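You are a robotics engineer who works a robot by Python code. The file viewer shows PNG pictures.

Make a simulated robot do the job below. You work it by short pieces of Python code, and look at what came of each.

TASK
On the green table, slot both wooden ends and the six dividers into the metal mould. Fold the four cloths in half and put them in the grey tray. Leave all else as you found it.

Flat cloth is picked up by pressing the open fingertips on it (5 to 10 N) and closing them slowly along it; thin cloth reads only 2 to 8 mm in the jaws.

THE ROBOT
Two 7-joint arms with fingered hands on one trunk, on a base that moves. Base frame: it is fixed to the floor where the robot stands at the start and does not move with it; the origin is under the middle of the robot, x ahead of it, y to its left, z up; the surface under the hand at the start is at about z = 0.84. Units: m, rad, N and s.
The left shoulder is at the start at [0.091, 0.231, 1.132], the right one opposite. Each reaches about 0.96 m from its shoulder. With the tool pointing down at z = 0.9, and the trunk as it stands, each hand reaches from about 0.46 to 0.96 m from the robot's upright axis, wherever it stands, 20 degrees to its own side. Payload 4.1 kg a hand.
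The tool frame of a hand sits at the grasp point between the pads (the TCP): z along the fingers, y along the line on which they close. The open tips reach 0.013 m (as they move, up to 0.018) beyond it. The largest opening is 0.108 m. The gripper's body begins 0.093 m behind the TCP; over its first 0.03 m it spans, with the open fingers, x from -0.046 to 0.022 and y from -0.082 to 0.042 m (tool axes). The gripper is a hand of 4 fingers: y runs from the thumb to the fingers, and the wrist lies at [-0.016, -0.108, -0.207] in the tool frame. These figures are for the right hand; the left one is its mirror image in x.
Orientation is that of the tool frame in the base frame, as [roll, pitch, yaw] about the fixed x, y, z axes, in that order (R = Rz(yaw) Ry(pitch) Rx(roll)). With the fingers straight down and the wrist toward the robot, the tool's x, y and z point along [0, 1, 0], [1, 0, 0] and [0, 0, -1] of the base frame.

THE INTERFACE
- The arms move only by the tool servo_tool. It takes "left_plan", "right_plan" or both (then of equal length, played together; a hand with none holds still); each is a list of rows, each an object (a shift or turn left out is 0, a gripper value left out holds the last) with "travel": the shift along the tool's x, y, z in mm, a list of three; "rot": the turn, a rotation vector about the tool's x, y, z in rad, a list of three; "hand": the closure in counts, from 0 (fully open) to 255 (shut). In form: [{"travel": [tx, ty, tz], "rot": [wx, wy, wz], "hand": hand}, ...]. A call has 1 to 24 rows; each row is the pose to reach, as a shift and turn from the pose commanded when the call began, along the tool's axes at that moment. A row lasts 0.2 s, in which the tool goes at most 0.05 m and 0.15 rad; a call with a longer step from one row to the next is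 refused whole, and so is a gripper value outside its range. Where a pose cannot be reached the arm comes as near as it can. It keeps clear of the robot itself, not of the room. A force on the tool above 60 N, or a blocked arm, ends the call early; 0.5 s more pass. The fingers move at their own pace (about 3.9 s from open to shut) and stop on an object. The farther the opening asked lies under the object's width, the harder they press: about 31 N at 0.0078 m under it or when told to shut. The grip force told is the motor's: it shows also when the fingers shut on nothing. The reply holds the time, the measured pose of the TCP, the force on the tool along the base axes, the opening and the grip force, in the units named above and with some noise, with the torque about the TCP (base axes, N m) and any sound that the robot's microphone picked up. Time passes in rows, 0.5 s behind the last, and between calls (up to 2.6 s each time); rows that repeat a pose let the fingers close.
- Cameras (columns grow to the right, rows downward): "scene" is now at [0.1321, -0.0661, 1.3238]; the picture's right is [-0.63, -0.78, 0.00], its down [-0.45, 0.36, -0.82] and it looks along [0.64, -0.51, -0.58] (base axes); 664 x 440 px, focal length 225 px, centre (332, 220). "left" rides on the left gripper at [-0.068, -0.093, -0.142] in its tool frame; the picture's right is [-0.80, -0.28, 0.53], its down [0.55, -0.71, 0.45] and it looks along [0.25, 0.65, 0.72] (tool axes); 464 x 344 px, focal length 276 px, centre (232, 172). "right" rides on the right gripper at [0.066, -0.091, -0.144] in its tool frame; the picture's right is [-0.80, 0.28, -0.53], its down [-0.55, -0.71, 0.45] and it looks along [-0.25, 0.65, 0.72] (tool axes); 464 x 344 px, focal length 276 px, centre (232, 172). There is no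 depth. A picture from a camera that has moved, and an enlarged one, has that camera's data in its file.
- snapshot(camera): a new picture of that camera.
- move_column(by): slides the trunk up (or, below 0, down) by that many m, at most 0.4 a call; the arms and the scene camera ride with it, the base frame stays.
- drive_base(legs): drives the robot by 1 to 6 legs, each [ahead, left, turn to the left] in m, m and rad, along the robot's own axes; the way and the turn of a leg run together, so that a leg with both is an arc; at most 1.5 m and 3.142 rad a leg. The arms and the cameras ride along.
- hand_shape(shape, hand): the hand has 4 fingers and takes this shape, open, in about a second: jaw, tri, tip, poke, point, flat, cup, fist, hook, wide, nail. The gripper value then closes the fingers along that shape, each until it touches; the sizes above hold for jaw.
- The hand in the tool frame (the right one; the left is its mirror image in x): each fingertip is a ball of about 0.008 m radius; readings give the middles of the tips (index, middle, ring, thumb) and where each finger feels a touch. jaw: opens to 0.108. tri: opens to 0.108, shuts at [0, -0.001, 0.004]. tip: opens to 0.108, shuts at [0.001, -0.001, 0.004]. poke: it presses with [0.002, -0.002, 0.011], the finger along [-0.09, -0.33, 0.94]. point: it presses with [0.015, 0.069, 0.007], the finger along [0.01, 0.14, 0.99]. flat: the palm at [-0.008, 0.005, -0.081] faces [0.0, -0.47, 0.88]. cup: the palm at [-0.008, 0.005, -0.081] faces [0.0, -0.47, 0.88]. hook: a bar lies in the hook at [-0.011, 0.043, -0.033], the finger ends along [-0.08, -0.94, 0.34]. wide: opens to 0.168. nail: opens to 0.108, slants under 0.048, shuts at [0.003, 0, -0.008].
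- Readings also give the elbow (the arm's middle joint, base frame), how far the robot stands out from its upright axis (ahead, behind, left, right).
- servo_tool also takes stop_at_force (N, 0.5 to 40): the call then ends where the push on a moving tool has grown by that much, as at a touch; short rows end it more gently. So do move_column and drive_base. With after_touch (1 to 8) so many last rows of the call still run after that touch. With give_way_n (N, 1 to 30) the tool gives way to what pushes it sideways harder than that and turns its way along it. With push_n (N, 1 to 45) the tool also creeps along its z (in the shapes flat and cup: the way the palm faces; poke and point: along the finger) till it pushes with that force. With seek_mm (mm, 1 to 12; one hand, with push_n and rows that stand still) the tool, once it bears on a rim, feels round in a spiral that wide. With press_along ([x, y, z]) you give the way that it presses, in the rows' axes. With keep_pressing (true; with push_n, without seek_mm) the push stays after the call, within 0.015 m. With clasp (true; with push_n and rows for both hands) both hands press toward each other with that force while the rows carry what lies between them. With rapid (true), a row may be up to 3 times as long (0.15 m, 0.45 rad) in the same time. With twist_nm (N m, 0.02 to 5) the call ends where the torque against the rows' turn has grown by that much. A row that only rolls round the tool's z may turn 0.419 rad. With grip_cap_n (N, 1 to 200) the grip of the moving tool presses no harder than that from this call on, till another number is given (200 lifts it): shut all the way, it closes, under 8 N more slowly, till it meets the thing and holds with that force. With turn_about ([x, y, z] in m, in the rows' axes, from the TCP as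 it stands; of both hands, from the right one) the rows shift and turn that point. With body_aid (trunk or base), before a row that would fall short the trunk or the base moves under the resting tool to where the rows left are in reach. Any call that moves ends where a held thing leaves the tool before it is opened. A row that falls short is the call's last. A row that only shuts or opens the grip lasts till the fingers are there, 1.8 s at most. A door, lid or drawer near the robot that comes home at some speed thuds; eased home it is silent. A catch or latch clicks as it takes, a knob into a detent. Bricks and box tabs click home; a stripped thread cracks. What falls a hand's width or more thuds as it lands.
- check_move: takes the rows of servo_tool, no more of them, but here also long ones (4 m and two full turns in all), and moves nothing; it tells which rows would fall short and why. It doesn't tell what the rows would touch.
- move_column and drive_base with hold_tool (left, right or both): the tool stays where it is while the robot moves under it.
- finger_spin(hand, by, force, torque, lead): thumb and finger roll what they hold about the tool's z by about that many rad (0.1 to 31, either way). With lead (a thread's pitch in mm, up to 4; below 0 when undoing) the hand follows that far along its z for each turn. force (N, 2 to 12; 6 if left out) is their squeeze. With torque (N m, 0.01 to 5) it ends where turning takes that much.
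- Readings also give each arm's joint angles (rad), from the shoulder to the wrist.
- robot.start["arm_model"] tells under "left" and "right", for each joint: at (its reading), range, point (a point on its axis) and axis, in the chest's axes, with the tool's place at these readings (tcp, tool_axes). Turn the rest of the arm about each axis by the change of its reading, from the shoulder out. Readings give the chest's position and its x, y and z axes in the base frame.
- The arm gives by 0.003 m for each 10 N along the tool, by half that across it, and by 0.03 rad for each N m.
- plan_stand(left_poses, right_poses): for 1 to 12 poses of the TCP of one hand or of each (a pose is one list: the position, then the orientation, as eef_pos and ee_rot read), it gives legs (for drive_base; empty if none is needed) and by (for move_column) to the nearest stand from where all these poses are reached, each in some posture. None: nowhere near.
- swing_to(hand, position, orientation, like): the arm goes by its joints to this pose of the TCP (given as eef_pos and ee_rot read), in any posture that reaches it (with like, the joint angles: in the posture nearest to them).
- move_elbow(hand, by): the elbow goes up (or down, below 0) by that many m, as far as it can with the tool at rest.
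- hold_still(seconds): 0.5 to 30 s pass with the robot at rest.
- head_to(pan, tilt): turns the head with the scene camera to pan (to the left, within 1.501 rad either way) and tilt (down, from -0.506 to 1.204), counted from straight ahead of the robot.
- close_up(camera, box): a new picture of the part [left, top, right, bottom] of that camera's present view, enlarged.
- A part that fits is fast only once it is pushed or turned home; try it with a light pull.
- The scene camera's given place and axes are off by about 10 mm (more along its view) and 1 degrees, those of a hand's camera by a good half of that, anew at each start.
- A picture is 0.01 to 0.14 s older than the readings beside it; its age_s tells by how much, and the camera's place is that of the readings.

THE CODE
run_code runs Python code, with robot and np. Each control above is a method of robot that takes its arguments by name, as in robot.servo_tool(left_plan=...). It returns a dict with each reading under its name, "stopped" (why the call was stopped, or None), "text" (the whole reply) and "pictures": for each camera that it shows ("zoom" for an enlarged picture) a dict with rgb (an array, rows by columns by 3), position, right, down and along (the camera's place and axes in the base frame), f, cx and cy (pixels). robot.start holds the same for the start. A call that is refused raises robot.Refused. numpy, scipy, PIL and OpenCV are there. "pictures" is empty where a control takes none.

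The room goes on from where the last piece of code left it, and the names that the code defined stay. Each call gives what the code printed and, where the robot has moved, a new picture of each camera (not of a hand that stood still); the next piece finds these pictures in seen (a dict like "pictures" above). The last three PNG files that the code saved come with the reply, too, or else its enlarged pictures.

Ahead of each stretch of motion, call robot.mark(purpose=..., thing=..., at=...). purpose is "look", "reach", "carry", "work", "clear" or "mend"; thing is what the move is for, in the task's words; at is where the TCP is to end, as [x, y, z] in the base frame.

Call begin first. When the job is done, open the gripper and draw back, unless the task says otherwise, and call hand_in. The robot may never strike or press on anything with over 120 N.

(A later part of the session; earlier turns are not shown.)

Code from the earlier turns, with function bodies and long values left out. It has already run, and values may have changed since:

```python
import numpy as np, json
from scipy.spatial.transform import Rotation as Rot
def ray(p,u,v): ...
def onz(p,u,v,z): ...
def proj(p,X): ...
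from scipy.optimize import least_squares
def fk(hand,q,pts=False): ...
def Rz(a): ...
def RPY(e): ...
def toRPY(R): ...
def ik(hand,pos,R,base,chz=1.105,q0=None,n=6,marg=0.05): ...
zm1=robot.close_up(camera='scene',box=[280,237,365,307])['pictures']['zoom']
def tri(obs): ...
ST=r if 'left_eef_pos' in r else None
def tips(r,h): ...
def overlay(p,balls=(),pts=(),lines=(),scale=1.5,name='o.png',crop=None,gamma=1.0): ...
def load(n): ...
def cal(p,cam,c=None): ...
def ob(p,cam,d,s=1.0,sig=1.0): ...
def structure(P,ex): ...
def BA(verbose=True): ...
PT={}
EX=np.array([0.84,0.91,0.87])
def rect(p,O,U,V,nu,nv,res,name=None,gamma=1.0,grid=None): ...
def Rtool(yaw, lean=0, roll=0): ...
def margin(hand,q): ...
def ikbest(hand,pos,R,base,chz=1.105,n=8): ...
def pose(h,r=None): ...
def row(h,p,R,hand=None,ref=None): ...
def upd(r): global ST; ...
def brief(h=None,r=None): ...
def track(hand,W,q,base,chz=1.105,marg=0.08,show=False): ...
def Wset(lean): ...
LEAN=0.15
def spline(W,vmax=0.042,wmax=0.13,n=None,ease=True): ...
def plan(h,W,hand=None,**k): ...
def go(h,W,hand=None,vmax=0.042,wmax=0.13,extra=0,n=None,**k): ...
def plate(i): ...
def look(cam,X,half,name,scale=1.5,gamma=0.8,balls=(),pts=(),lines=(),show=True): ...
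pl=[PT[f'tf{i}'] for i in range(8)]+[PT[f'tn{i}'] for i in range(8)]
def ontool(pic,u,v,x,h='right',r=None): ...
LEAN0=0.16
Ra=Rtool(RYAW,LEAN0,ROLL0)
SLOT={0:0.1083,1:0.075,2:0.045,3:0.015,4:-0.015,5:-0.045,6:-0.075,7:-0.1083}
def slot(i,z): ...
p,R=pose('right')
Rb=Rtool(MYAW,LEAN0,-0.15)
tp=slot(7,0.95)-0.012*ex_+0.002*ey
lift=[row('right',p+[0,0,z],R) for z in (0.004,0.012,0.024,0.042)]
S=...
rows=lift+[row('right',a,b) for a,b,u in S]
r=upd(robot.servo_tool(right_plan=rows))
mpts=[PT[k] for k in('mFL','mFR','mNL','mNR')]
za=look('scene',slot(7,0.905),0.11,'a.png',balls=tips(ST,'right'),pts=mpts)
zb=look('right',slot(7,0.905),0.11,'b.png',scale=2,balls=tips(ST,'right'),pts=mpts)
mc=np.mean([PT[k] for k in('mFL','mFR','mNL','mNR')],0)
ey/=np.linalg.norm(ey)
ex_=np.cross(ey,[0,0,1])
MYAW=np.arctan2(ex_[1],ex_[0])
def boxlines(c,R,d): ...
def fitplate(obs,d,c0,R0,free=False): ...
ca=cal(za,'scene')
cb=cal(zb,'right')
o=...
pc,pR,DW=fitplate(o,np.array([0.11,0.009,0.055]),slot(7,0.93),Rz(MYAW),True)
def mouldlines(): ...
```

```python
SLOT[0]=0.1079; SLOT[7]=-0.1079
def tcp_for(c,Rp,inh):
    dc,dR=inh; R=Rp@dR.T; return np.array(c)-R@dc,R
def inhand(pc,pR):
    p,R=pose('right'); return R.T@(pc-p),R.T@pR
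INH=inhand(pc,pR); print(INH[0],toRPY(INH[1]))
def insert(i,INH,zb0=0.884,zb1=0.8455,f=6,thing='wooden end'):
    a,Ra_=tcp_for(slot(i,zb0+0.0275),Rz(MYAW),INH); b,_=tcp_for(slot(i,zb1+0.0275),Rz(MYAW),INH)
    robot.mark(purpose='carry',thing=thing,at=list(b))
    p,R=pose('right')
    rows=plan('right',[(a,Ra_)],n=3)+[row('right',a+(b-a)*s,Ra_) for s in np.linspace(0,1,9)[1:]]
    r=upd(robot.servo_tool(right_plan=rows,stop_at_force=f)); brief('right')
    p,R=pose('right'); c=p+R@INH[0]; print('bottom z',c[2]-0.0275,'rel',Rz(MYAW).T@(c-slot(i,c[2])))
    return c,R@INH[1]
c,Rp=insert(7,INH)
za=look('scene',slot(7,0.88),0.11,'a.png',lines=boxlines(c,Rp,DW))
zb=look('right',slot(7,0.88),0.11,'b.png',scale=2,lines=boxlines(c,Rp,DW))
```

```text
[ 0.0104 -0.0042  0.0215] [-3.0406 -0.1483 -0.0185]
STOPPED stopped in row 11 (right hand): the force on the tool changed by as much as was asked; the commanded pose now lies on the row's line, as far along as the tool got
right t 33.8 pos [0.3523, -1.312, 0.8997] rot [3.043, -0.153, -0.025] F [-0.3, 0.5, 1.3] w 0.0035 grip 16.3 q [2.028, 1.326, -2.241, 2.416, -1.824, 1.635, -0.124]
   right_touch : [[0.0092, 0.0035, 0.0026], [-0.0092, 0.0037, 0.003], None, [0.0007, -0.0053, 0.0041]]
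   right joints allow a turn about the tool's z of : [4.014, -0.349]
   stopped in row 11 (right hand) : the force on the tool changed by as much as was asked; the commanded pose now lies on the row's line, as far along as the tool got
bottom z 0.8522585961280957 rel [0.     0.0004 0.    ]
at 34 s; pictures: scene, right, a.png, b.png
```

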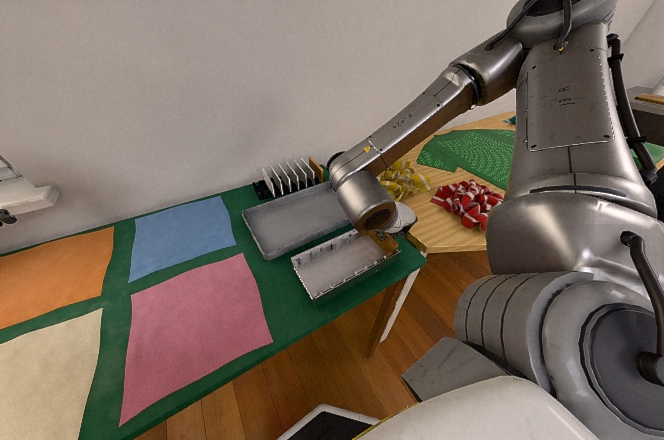

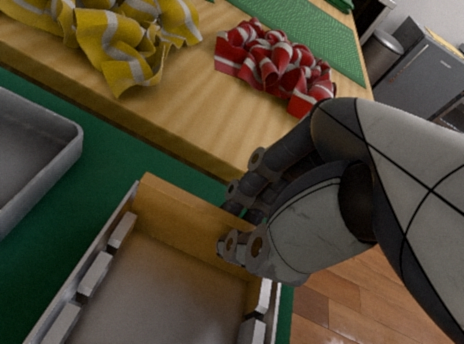

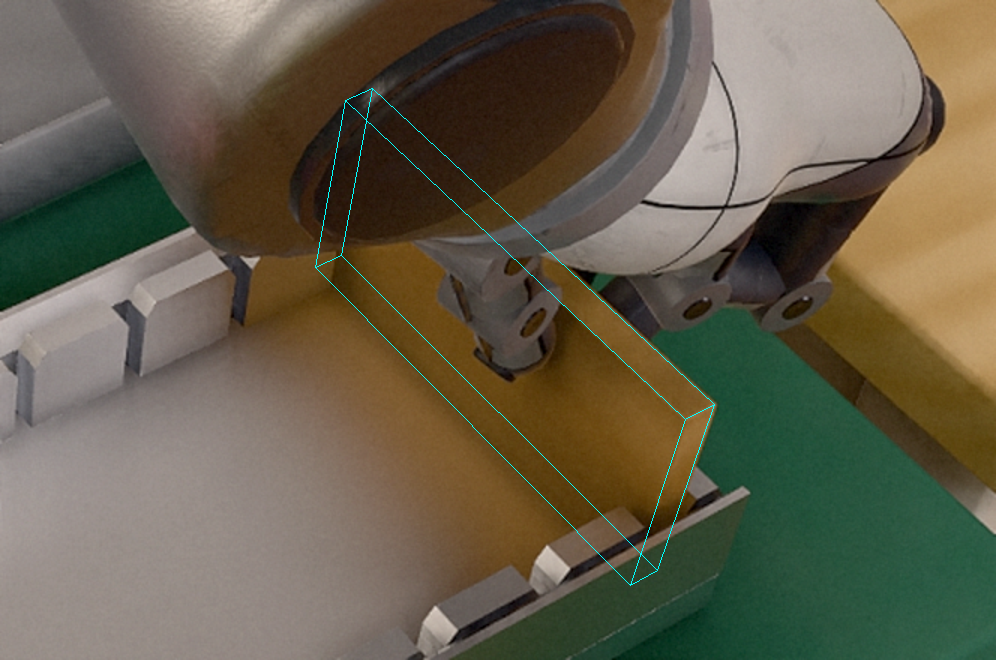

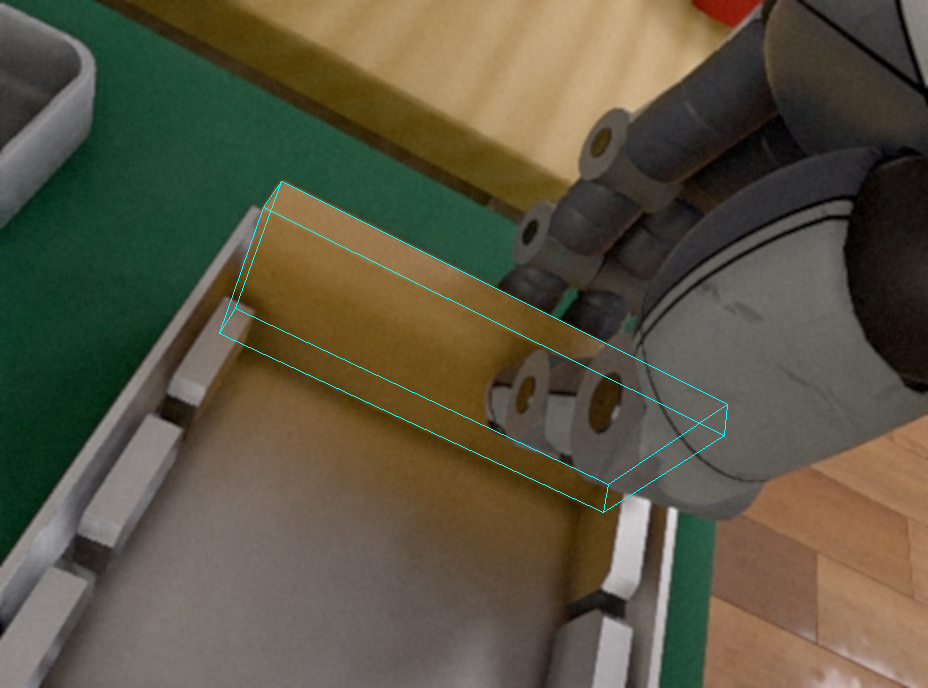

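```python
X,e=tri([(ca,378/1.5,336/1.5),(cb,262/2,357/2)]); print(X,e,Rz(MYAW).T@(X-mc))
def onplane(pic,u,v,P0,n):
    o,d=ray(pic,u,v); return o+d*((np.array(P0)-o)@n)/(d@n)
c1=cal(zm1,'scene')
for (u,v) in [(300,470),(535,360),(760,253),(497,372),(722,260),(135,552)]:
    X=onplane(c1,110+u/3.5,40+v/3.5,mc+ex_*0.0495,ex_); print(Rz(MYAW).T@(X-mc),X[2])
for (u,v) in [(298,345),(465,260),(545,225),(697,160)]:
    X=onplane(c1,110+u/3.5,40+v/3.5,mc+ex_*0.0495,ex_); print('top',Rz(MYAW).T@(X-mc),X[2])
for (u,v) in [(152,698),(145,662),(135,530)]:
    X=onplane(c1,240+u/3.5,240+v/3.5,mc-ex_*0.062,ex_); print('outer',Rz(MYAW).T@(X-mc),X[2])
```

```text
[ 0.414  -1.3273  0.8514] [np.float64(0.0004), np.float64(0.0004)] [ 0.0485 -0.1233 -0.0268]
[ 0.0495  0.1029 -0.0272] 0.8510231759341796
[ 0.0495  0.0726 -0.0274] 0.8508188059447296
[ 0.0495  0.0423 -0.0273] 0.8509339488388049
[ 0.0495  0.0775 -0.0263] 0.8519239218696268
[ 0.0495  0.0474 -0.0252] 0.8530029367809866
[ 0.0495  0.1236 -0.0279] 0.8503054415697353
top [ 0.0495  0.1012 -0.0048] 0.8733679027664506
top [ 0.0495  0.0802 -0.0034] 0.8747482004915148
top [ 0.0495  0.07   -0.0038] 0.8744157486868835
top [ 0.0495  0.0502 -0.0047] 0.8735016520623551
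outer [-0.062   0.1237 -0.0352] 0.84299215286687
outer [-0.062   0.1242 -0.027 ] 0.8511724352472627
outer [-0.062   0.1241 -0.0002] 0.8779823824990911
at 34 s; pictures: none, as the robot has not moved
```

```python
RYAW=np.mean([plate(i)[1] for i in range(8)]); RR=Rtool(RYAW,LEAN); ux=Rz(RYAW)@[1,0,0]; uy=Rz(RYAW)@[0,1,0]
def grip_pose(i,d=0.009):
    g=plate(i)[0].copy(); g[2]=EX[1]-d
    return g-RR@[0,0,0.0038]
def release_to(i,counts,thing,prev):
    p,R=pose('right')
    robot.mark(purpose='clear',thing=prev,at=list(p+[0,0,0.03]))
    r=upd(robot.servo_tool(right_plan=[dict(hand=counts)])); brief('right')
    p,R=pose('right'); tp=grip_pose(i)+[0,0,0.026]
    robot.mark(purpose='reach',thing=thing,at=list(grip_pose(i)))
    lift=[row('right',p+[0,0,z],R) for z in (0.008,0.024)]
    mid=(p+tp)/2; mid[2]=0.955
    S=spline([(p+[0,0,0.024],R),(p+[0.015,0,0.046],R),(mid,RR),(tp+[-0.018,0,0.016],RR),(tp,RR)],vmax=0.045)
    rows=lift+[row('right',a,b) for a,b,u in S]
    ck=robot.check_move(right_plan=rows)['text'].split('\n')[0]; print(len(rows),ck)
    assert 'every row' in ck
    r=upd(robot.servo_tool(right_plan=rows)); brief('right'); print('target',tp,ST['right_fingertips'])
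release_to(7,222,'wooden end','wooden end')
pl=[PT[f'tf{i}'] for i in range(8)]+[PT[f'tn{i}'] for i in range(8)]
za=look('scene',grip_pose(7),0.10,'a.png',balls=tips(ST,'right'),pts=pl)
zb=look('right',grip_pose(7),0.09,'b.png',scale=2,balls=tips(ST,'right'),pts=pl)
zc_=look('scene',slot(7,0.88),0.11,'c.png',lines=boxlines(slot(7,0.8785),Rz(MYAW),DW))
```

```text
right t 36.0 pos [0.3536, -1.3109, 0.8996] rot [3.041, -0.153, -0.026] F [-0.8, -0.9, 1.5] w 0.0145 grip 0.0 q [2.026, 1.321, -2.238, 2.412, -1.82, 1.635, -0.122]
   left_mean force : [0.94, -0.45, -0.13]
   right_mean force : [-0.45, 0.03, 1.21]
   right joints allow a turn about the tool's z of : [4.014, -0.349]
13 every row is in reach
right t 39.3 pos [0.7552, -1.3376, 0.9265] rot [-3.138, -0.148, -0.091] F [-0.5, -0.8, 0.6] w 0.0145 grip 0.0 q [1.751, 0.808, -2.056, 0.787, -1.539, 1.422, -1.159]
   right joints allow a turn about the tool's z of : [0.349, -1.745]
target [ 0.7556 -1.3379  0.927 ] [[0.0089, 0.015, 0.0046], [-0.0083, 0.0142, 0.0043], [-0.0267, -0.007, -0.0603], [0.0003, -0.0157, 0.0034]]
at 39 s; pictures: scene, right, a.png, b.png, c.png
```

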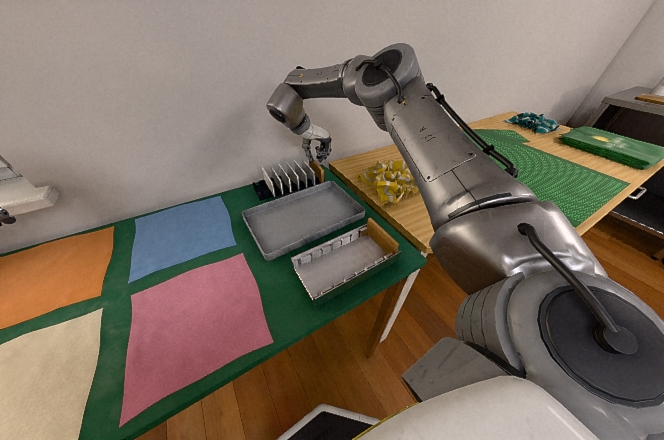

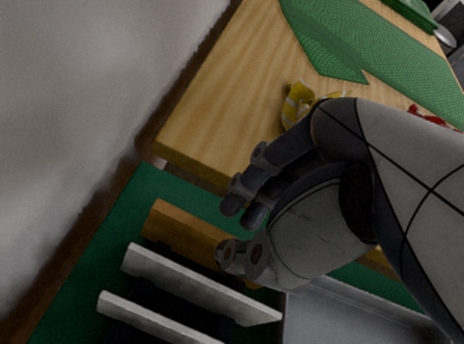

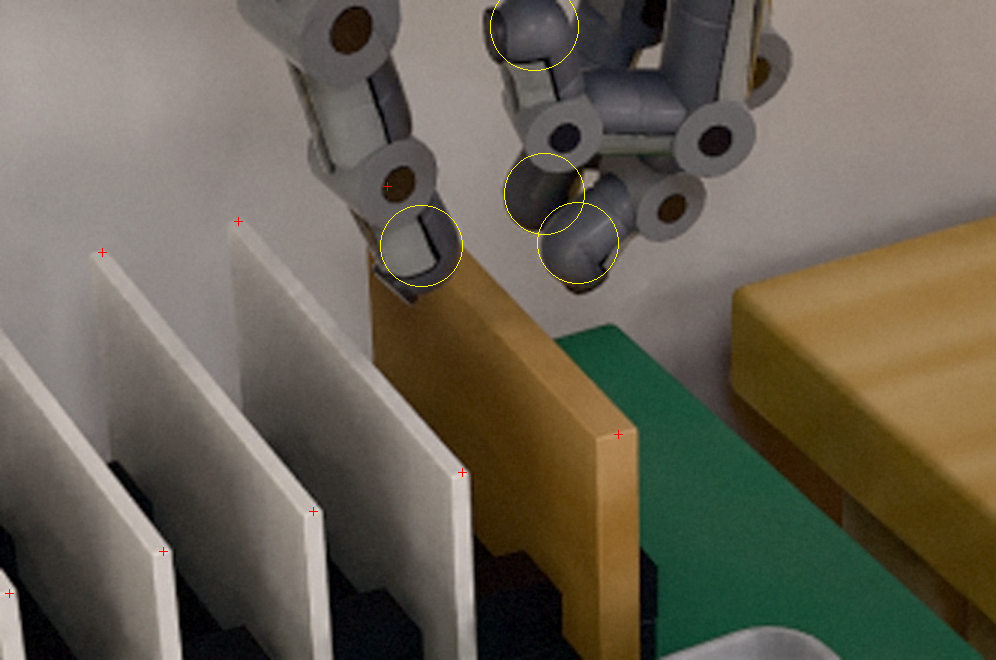

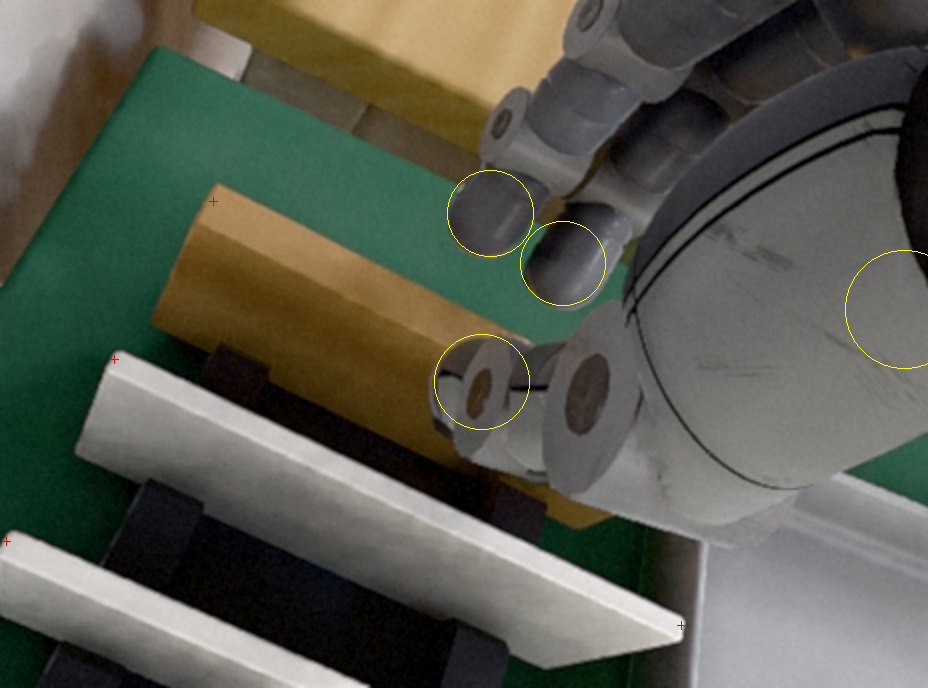

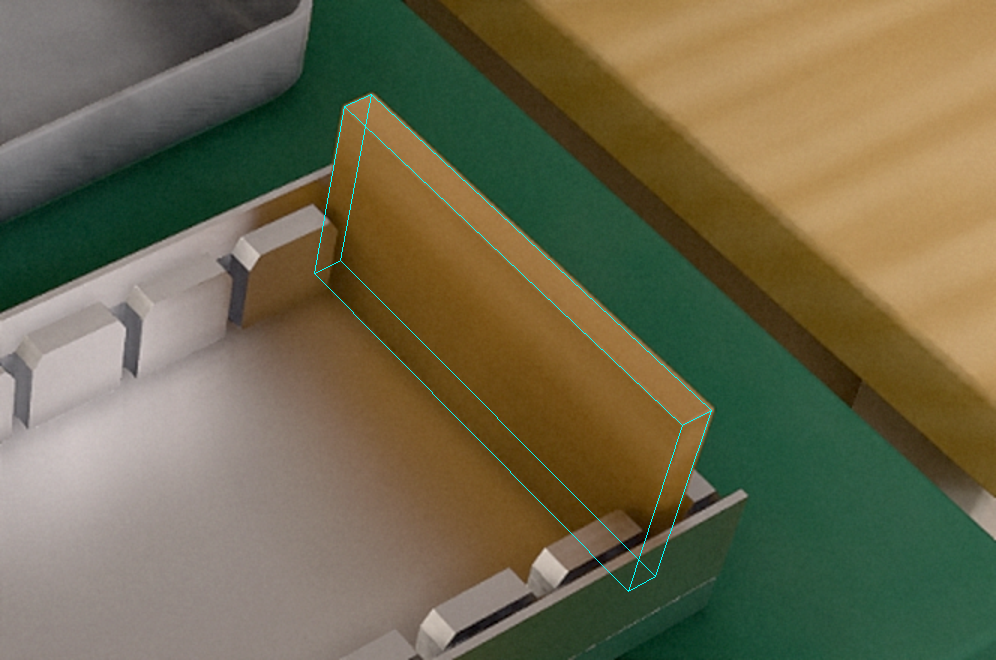

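```python
def grip(i,thing,d=0.009,cap=16):
    tp=grip_pose(i,d)
    robot.mark(purpose='reach',thing=thing,at=list(tp))
    r=upd(robot.servo_tool(right_plan=plan('right',[(tp,RR)],n=5),stop_at_force=5)); brief('right')
    if r['stopped']: return False
    r=upd(robot.servo_tool(right_plan=[dict(hand=255)],grip_cap_n=cap)); brief('right'); print(ST['right_fingertips'])
    return ST['right_finger_force']>5
def carry(i,j,thing,zb=0.895):
    p,R=pose('right')
    c=plate(i)[0].copy(); c[2]=EX[1]-0.0275
    inh=inhand(c,Rz(RYAW))
    tp,Rb=tcp_for(slot(j,zb+0.0275),Rz(MYAW),inh)
    robot.mark(purpose='carry',thing=thing,at=list(tp-[0,0,zb-0.851]))
    lift=[row('right',p+[0,0,z],R) for z in (0.004,0.012,0.025,0.045)]
    mid=(p+tp)/2; mid[2]=0.978
    S=spline([(p+[0,0,0.045],R),(p+[-0.010,0,0.068],R),(mid,Rb),(tp*[1,1,0]+[0.012,0,0.968],Rb),(tp,Rb)],vmax=0.042)
    rows=lift+[row('right',a,b) for a,b,u in S]
    ck=robot.check_move(right_plan=rows)['text'].split('\n')[0]; print(len(rows),ck)
    assert 'every row' in ck
    r=upd(robot.servo_tool(right_plan=rows)); brief('right'); print(ST['right_fingertips'])
    return inh
def predicted(inh):
    p,R=pose('right'); return p+R@inh[0],R@inh[1]
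if grip(7,'wooden end'):
    INH=carry(7,0,'wooden end')
    c,Rp=predicted(INH)
    za=look('scene',slot(0,0.905),0.11,'a.png',lines=boxlines(c,Rp,DW)+mouldlines())
    zb=look('right',slot(0,0.905),0.11,'b.png',scale=2,lines=boxlines(c,Rp,DW)+mouldlines())
```

```text
right t 40.9 pos [0.7564, -1.3373, 0.9004] rot [-3.138, -0.148, -0.09] F [-0.2, -0.6, 3.3] w 0.0145 grip 0.1 q [1.712, 0.792, -2.054, 0.778, -1.546, 1.395, -1.138]
   right joints allow a turn about the tool's z of : [0.349, -1.571]
right t 42.2 pos [0.7564, -1.3374, 0.9003] rot [-3.138, -0.148, -0.09] F [-0.2, -0.7, 3.2] w 0.0061 grip 15.5 q [1.712, 0.792, -2.056, 0.778, -1.546, 1.395, -1.138]
   left_mean force : [1.15, -0.01, 1.85]
   right_mean force : [-0.26, -0.77, 3.41]
   right_touch : [[0.0092, 0.0042, 0.0034], [-0.009, 0.0036, 0.0039], None, [0.0015, -0.0051, 0.0022]]
   right joints allow a turn about the tool's z of : [0.349, -1.571]
[[0.0086, 0.0103, 0.0041], [-0.0089, 0.0099, 0.0036], [-0.0264, -0.0072, -0.0639], [0.001, -0.01, 0.0034]]
17 every row is in reach
right t 46.1 pos [0.3697, -1.0968, 0.9427] rot [3.14, -0.147, -0.021] F [-0.1, -0.4, 0.1] w 0.0052 grip 15.7 q [2.122, 0.778, -1.953, 2.231, -1.335, 1.56, 0.127]
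   right_touch : [[0.0104, 0.0038, 0.0029], [-0.0102, 0.003, 0.0037], None, [0.0008, -0.0056, 0.0032]]
   right joints allow a turn about the tool's z of : [3.316, -0.873]
[[0.0086, 0.0103, 0.0041], [-0.01, 0.0093, 0.004], [-0.0271, -0.0043, -0.0706], [0.001, -0.01, 0.0034]]
at 46 s; pictures: scene, right, a.png, b.png
```

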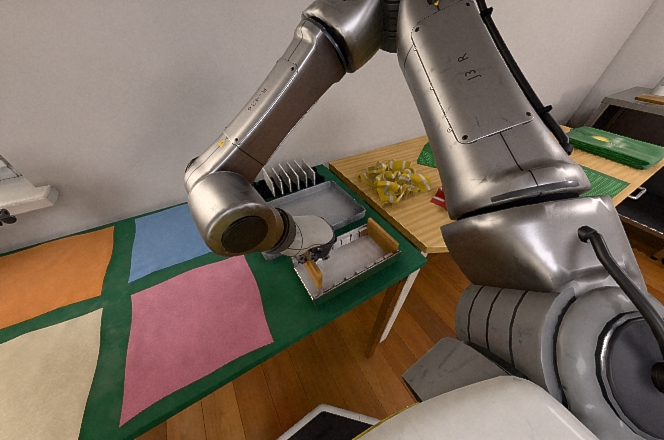

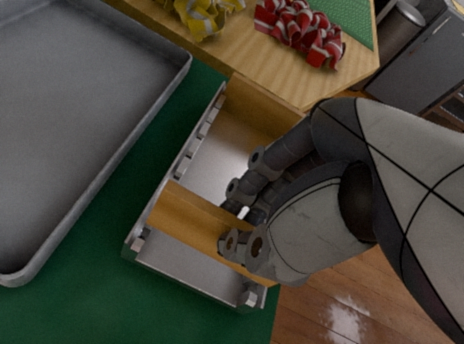

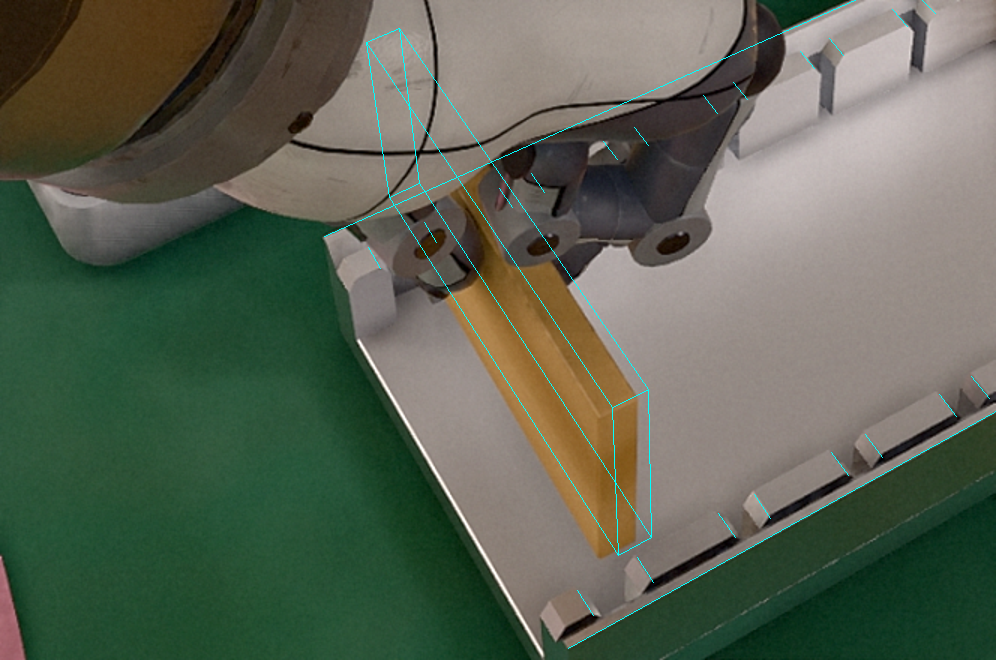

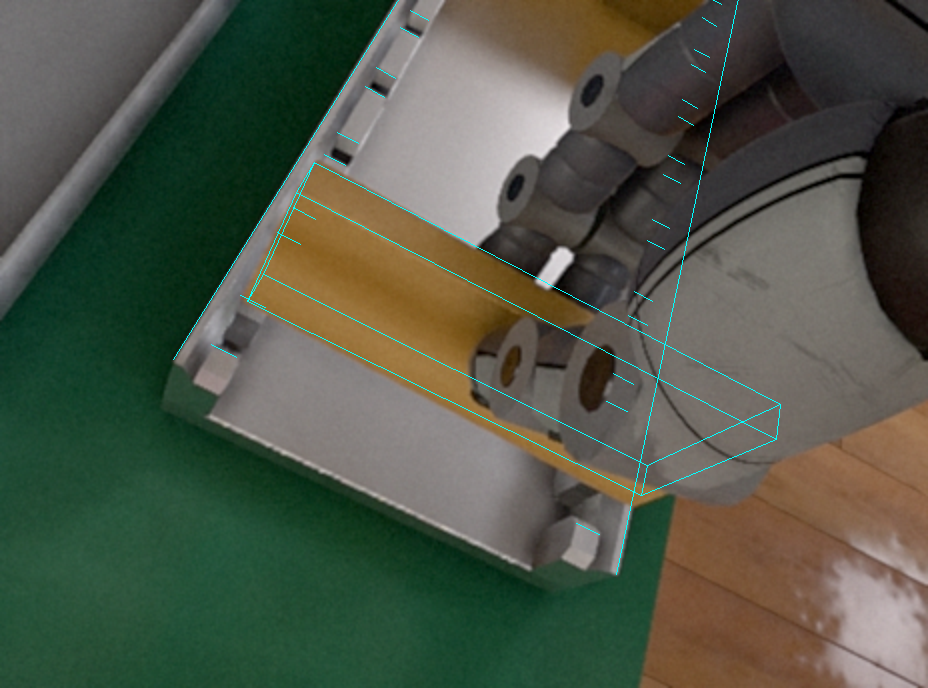

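```python
def fitheld(sa,sb,D,show=True):
    global ca,cb
    ca=cal(za,'scene'); cb=cal(zb,'right')
    o=[(ca,s,u/1.5,v/1.5) for s,(u,v) in sa.items()]+[(cb,s,u/2,v/2) for s,(u,v) in sb.items()]
    c,Rp=predicted(INH)
    pc,pR,_=fitplate(o,D,c,Rp)
    print(pc,'rpy rel',toRPY(Rz(MYAW).T@pR),'shift',Rz(MYAW).T@(pc-c))
    if show:
        overlay(ca,lines=boxlines(pc,pR,D),name='a.png',scale=1.5,gamma=0.8)
        overlay(cb,lines=boxlines(pc,pR,D),name='b.png',scale=2,gamma=0.8)
    return inhand(pc,pR)
TNL,TNR,BNL,BNR,TFL,TFR,BFL,BFR=(-1,1,1),(-1,-1,1),(-1,1,-1),(-1,-1,-1),(1,1,1),(1,-1,1),(1,1,-1),(1,-1,-1)
INH2=fitheld({TNL:(598,416),TNR:(636,398),BNL:(599,558),BNR:(634,541)},{TFR:(314,161),TFL:(298,191),BFL:(245,299),BNL:(632,507)},DW)
print(INH[0],toRPY(INH[1]),INH2[0],toRPY(INH2[1]))
```

```text
res [ 0.2 -0.1 -0.9  0.1  1.1  0.5 -0.   0.3  1.1 -0.6 -0.5 -0.4 -2.   0.2
  0.7 -0.2]
[ 0.3702 -1.0953  0.9222] rpy rel [ 0.0022 -0.0243 -0.0146] shift [0.0007 0.0022 0.001 ]
[-0.0033  0.0007  0.0213] [ 3.1384 -0.148  -0.0021] [-0.0025 -0.0016  0.0204] [-3.1405 -0.1227  0.0182]
at 46 s; pictures: a.png, b.png
```

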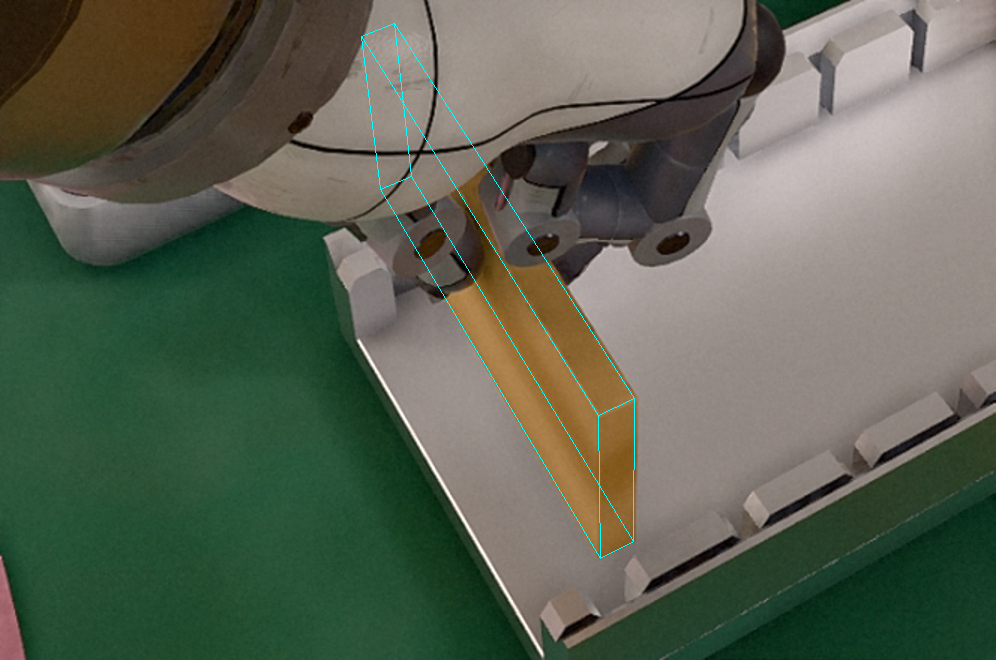

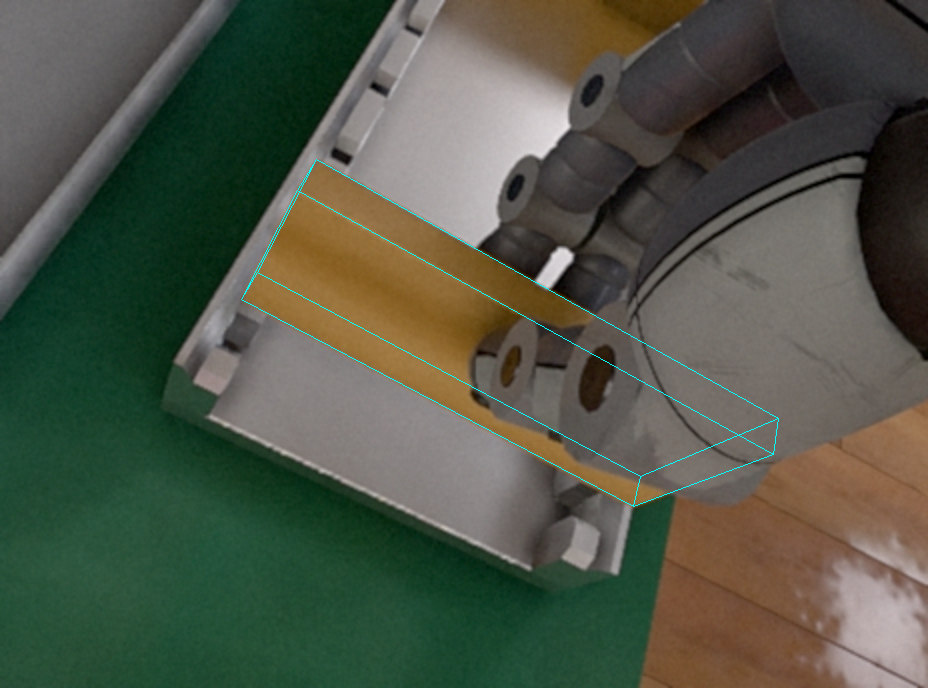

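```python
INH=INH2
c,Rp=insert(0,INH,zb1=0.8485)
za=look('scene',slot(0,0.88),0.11,'a.png',lines=boxlines(slot(0,0.8785),Rz(MYAW),DW))
```

```text
STOPPED stopped in row 11 (right hand): the force on the tool changed by as much as was asked; the commanded pose now lies on the row's line, as far along as the tool got
right t 49.1 pos [0.3717, -1.0956, 0.9] rot [3.136, -0.127, -0.005] F [-1.7, -0.4, 1.5] w 0.0049 grip 15.8 q [2.035, 0.717, -1.981, 2.211, -1.408, 1.524, 0.164]
   right_touch : [[0.009, 0.0036, 0.0044], [-0.0101, 0.0039, 0.0037], None, [0.0006, -0.0046, 0.003]]
   right joints allow a turn about the tool's z of : [3.316, -0.873]
   stopped in row 11 (right hand) : the force on the tool changed by as much as was asked; the commanded pose now lies on the row's line, as far along as the tool got
bottom z 0.8519430385073719 rel [0.0006 0.0008 0.    ]
at 49 s; pictures: scene, right, a.png
```

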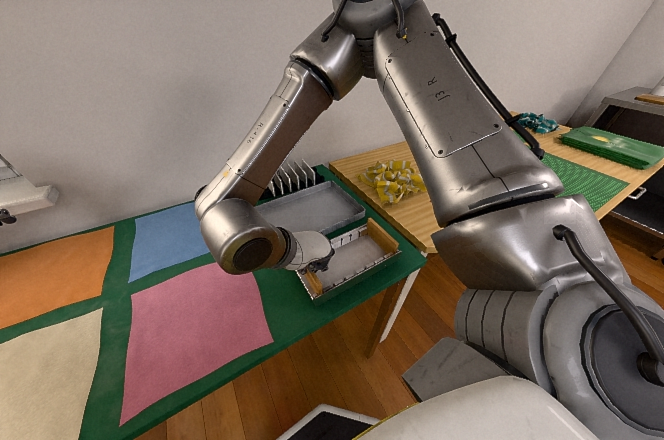

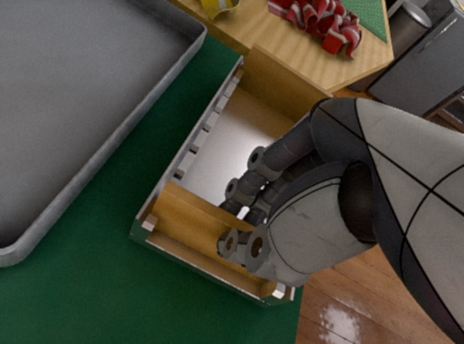

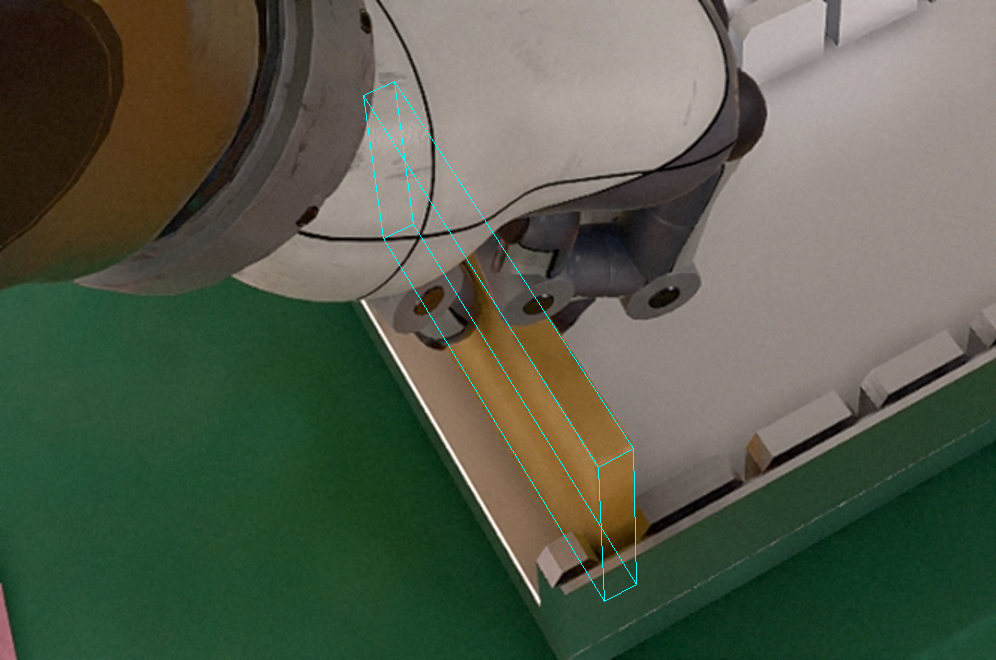

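```python
release_to(6,225,'divider','wooden end')
za=look('scene',grip_pose(6),0.10,'a.png',balls=tips(ST,'right'),pts=pl)
zb=look('right',grip_pose(6),0.09,'b.png',scale=2,balls=tips(ST,'right'),pts=pl)
zc_=look('scene',slot(3,0.88),0.17,'c.png',lines=boxlines(slot(7,0.8785),Rz(MYAW),DW)+boxlines(slot(0,0.8785),Rz(MYAW),DW)+mouldlines())
```

```text
right t 50.4 pos [0.371, -1.0959, 0.8997] rot [3.136, -0.126, -0.005] F [-1.3, -0.2, 1.5] w 0.0119 grip 0.0 q [2.033, 0.717, -1.981, 2.213, -1.41, 1.524, 0.166]
   left_mean force : [0.88, 0.75, -0.34]
   right_mean force : [-1.53, -0.31, 1.79]
   right joints allow a turn about the tool's z of : [3.316, -0.873]
14 every row is in reach
right t 53.7 pos [0.7588, -1.3065, 0.9256] rot [3.142, -0.143, -0.087] F [-0.9, -2.0, 1.3] w 0.0119 grip 0.1 q [1.754, 0.761, -2.03, 0.777, -1.548, 1.461, -1.133]
   right joints allow a turn about the tool's z of : [0.349, -1.745]
target [ 0.759  -1.3054  0.927 ] [[0.0103, 0.0134, 0.0044], [-0.0103, 0.0145, 0.0037], [-0.0266, -0.0068, -0.0598], [0.0, -0.0145, 0.003]]
at 54 s; pictures: scene, right, a.png, b.png, c.png
```

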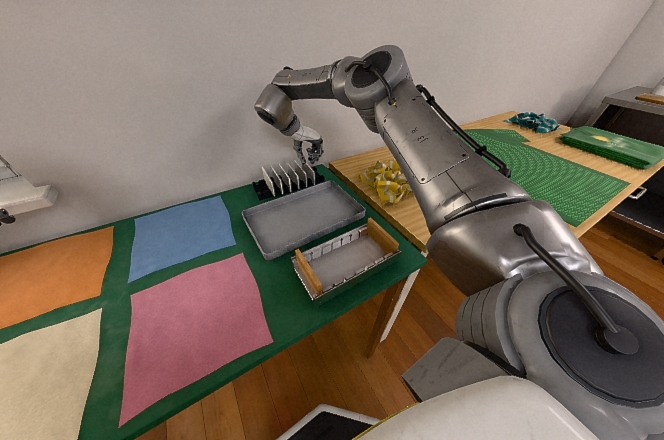

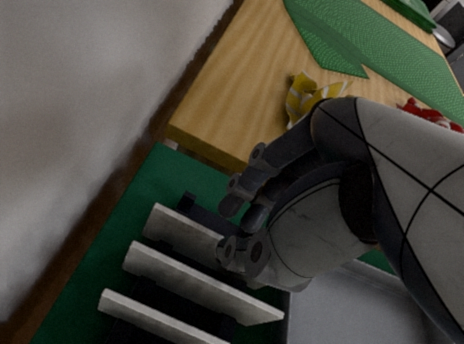

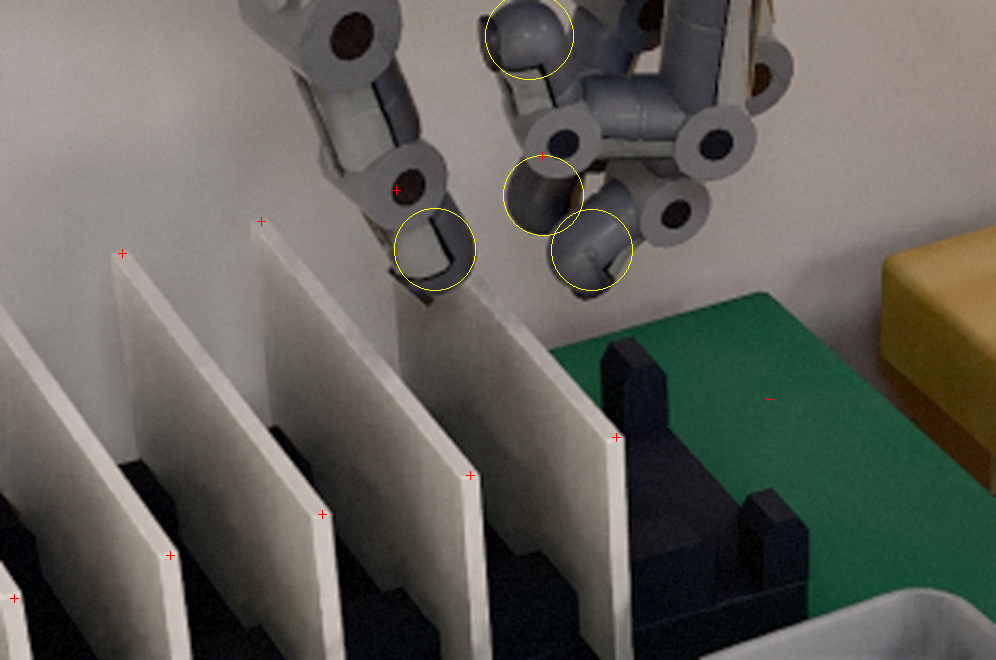

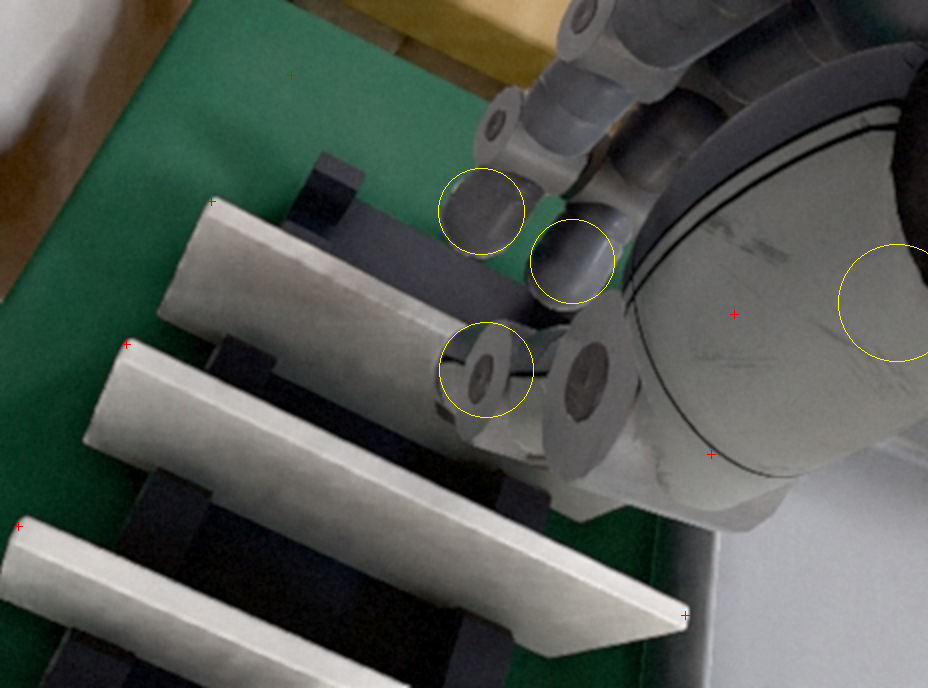

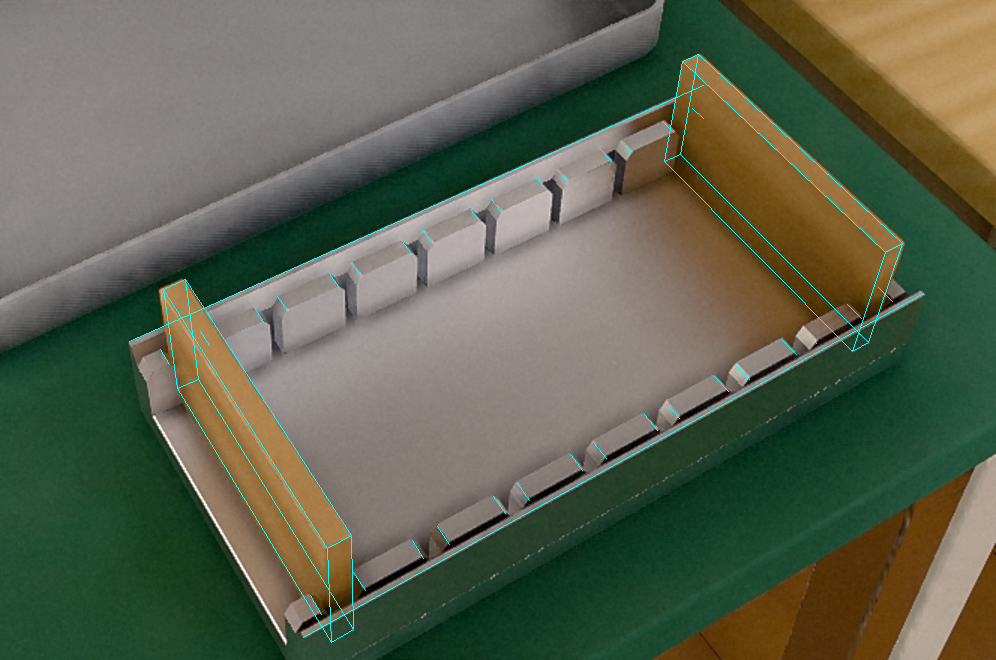

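```python
DD=np.array([0.11,0.003,0.055])
def hover_pics(j):
    global za,zb
    c,Rp=predicted(INH); V=[c+Rp@(np.array(s)*DD/2) for s in (TNL,TNR,BNL,BNR,TFL,TFR,BFL)]
    za=look('scene',slot(j,0.905),0.11,'a.png',lines=mouldlines())
    zb=look('right',slot(j,0.905),0.11,'b.png',scale=2,lines=mouldlines())
    print('scene',[(proj(cal(za,'scene'),v)*1.5).round().tolist() for v in V[:4]],'hand',[(proj(cal(zb,'right'),V[k])*2).round().tolist() for k in(5,4,6,2)])
if grip(6,'divider',d=0.008):
    INH=carry(6,1,'divider'); hover_pics(1)
```

```text
right t 55.3 pos [0.7602, -1.3049, 0.9021] rot [-3.141, -0.154, -0.087] F [-0.6, -0.3, 2.0] w 0.0119 grip 0.0 q [1.723, 0.749, -2.032, 0.782, -1.56, 1.429, -1.098]
   right joints allow a turn about the tool's z of : [0.349, -1.571]
right t 56.6 pos [0.7601, -1.3051, 0.9022] rot [-3.141, -0.154, -0.087] F [-1.1, -0.4, 1.6] w 0.0014 grip 16.6 q [1.723, 0.749, -2.032, 0.782, -1.56, 1.429, -1.096]
   left_mean force : [0.15, 0.2, -0.3]
   right_mean force : [-0.82, -0.34, 1.99]
   right_touch : [[0.0103, 0.0019, 0.0047], [-0.0106, 0.0029, 0.0036], None, [0.0012, -0.0016, 0.0022]]
   right joints allow a turn about the tool's z of : [0.349, -1.571]
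[[0.011, 0.0067, 0.0041], [-0.0093, 0.0069, 0.0041], [-0.0271, -0.0068, -0.0648], [0.0012, -0.0085, 0.0026]]
16 every row is in reach
right t 60.3 pos [0.3708, -1.1263, 0.945] rot [3.142, -0.159, -0.023] F [0.6, -1.5, 1.3] w 0.0006 grip 15.5 q [2.126, 0.867, -1.981, 2.278, -1.384, 1.566, 0.101]
   right_touch : [[0.0103, 0.0025, 0.0042], [-0.0074, 0.0022, 0.004], None, [0.0016, -0.0022, 0.0032]]
   right joints allow a turn about the tool's z of : [3.491, -0.698]
[[0.011, 0.0067, 0.0041], [-0.0092, 0.0071, 0.0039], [-0.0278, -0.0052, -0.0713], [0.0012, -0.0085, 0.0026]]
scene [[620.0, 402.0], [633.0, 395.0], [613.0, 555.0], [626.0, 548.0]] hand [[296.0, 169.0], [289.0, 180.0], [240.0, 291.0], [636.0, 486.0]]
at 60 s; pictures: scene, right, a.png, b.png
```

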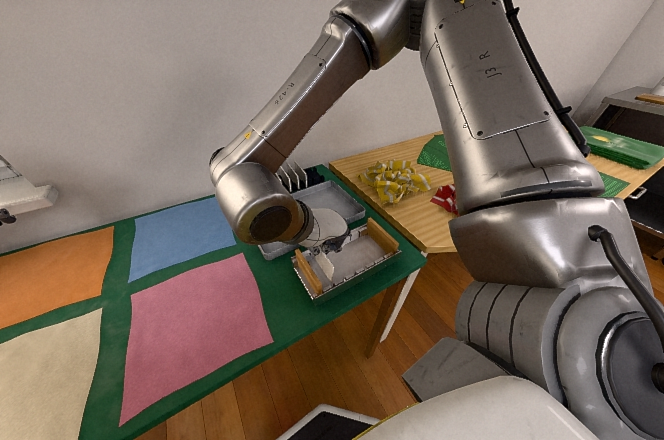

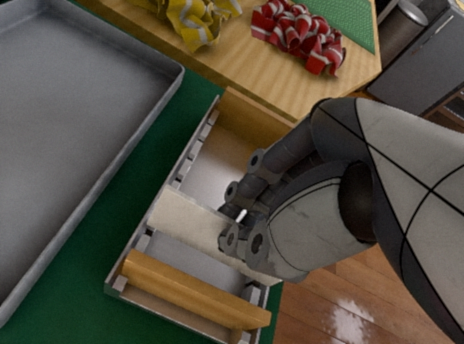

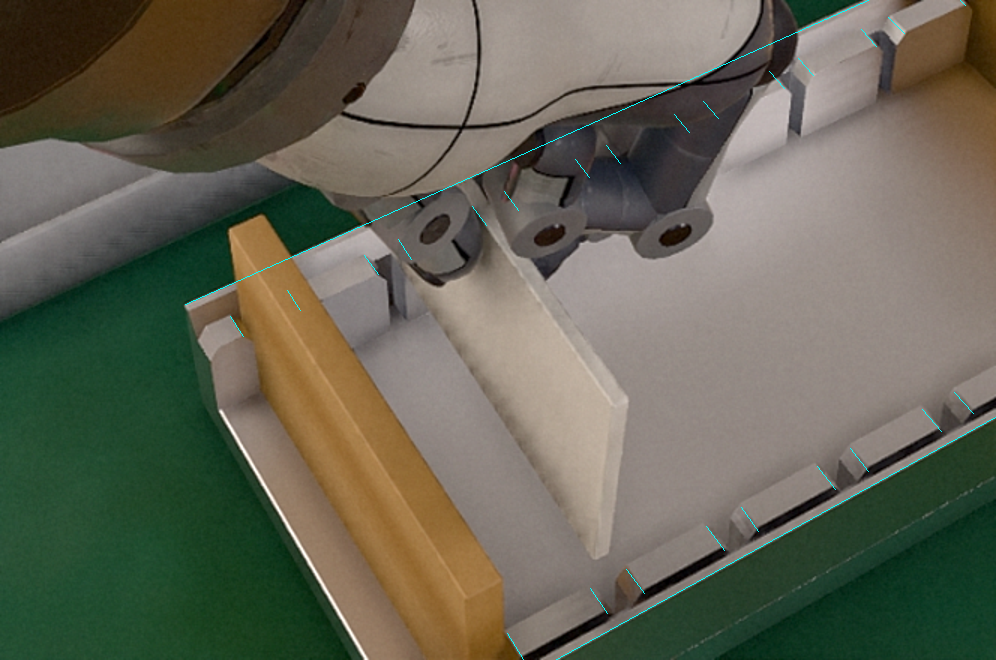

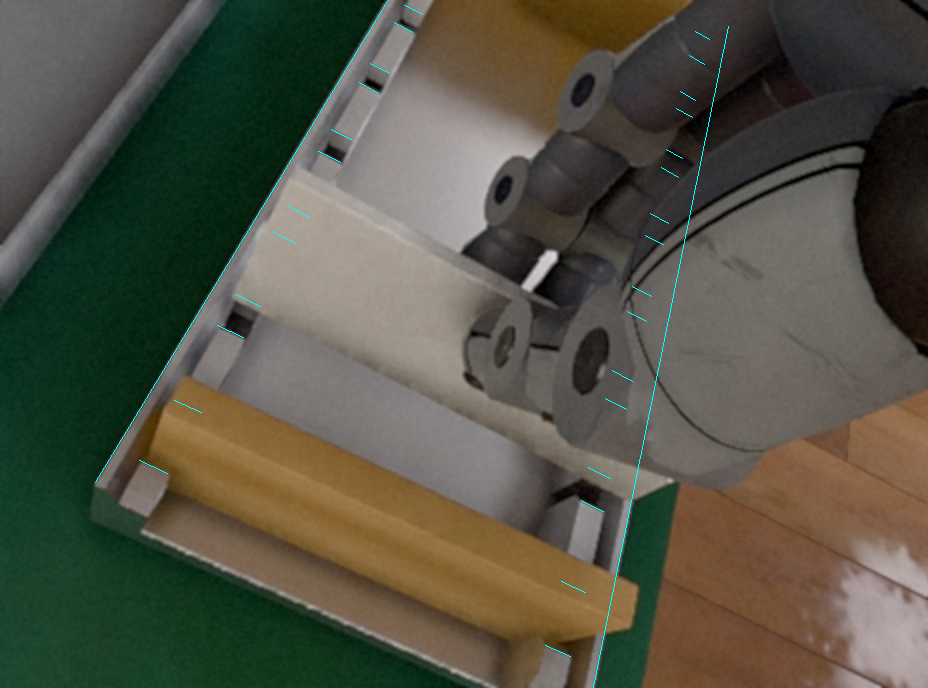

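```python
INH2=fitheld({TNL:(614,405),TNR:(628,399),BNL:(594,559),BNR:(608,553)},{TFR:(297,168),TFL:(289,179),BFL:(234,299),BNL:(631,502)},DD)
print(INH[0],toRPY(INH[1]),INH2[0],toRPY(INH2[1]))
```

```text
res [-0.  -0.2 -0.5 -0.3  0.7  0.6 -0.5  0.5  0.1 -0.1  0.7  0.1 -1.2 -0.2
  0.4 -0.9]
[ 0.3707 -1.1241  0.9228] rpy rel [ 0.0468 -0.021  -0.0045] shift [0.0002 0.0025 0.0013]
[-0.0041  0.0004  0.0231] [ 3.1409 -0.154   0.0005] [-0.0037 -0.0021  0.0219] [-3.0962 -0.138   0.0062]
at 60 s; pictures: a.png, b.png
```

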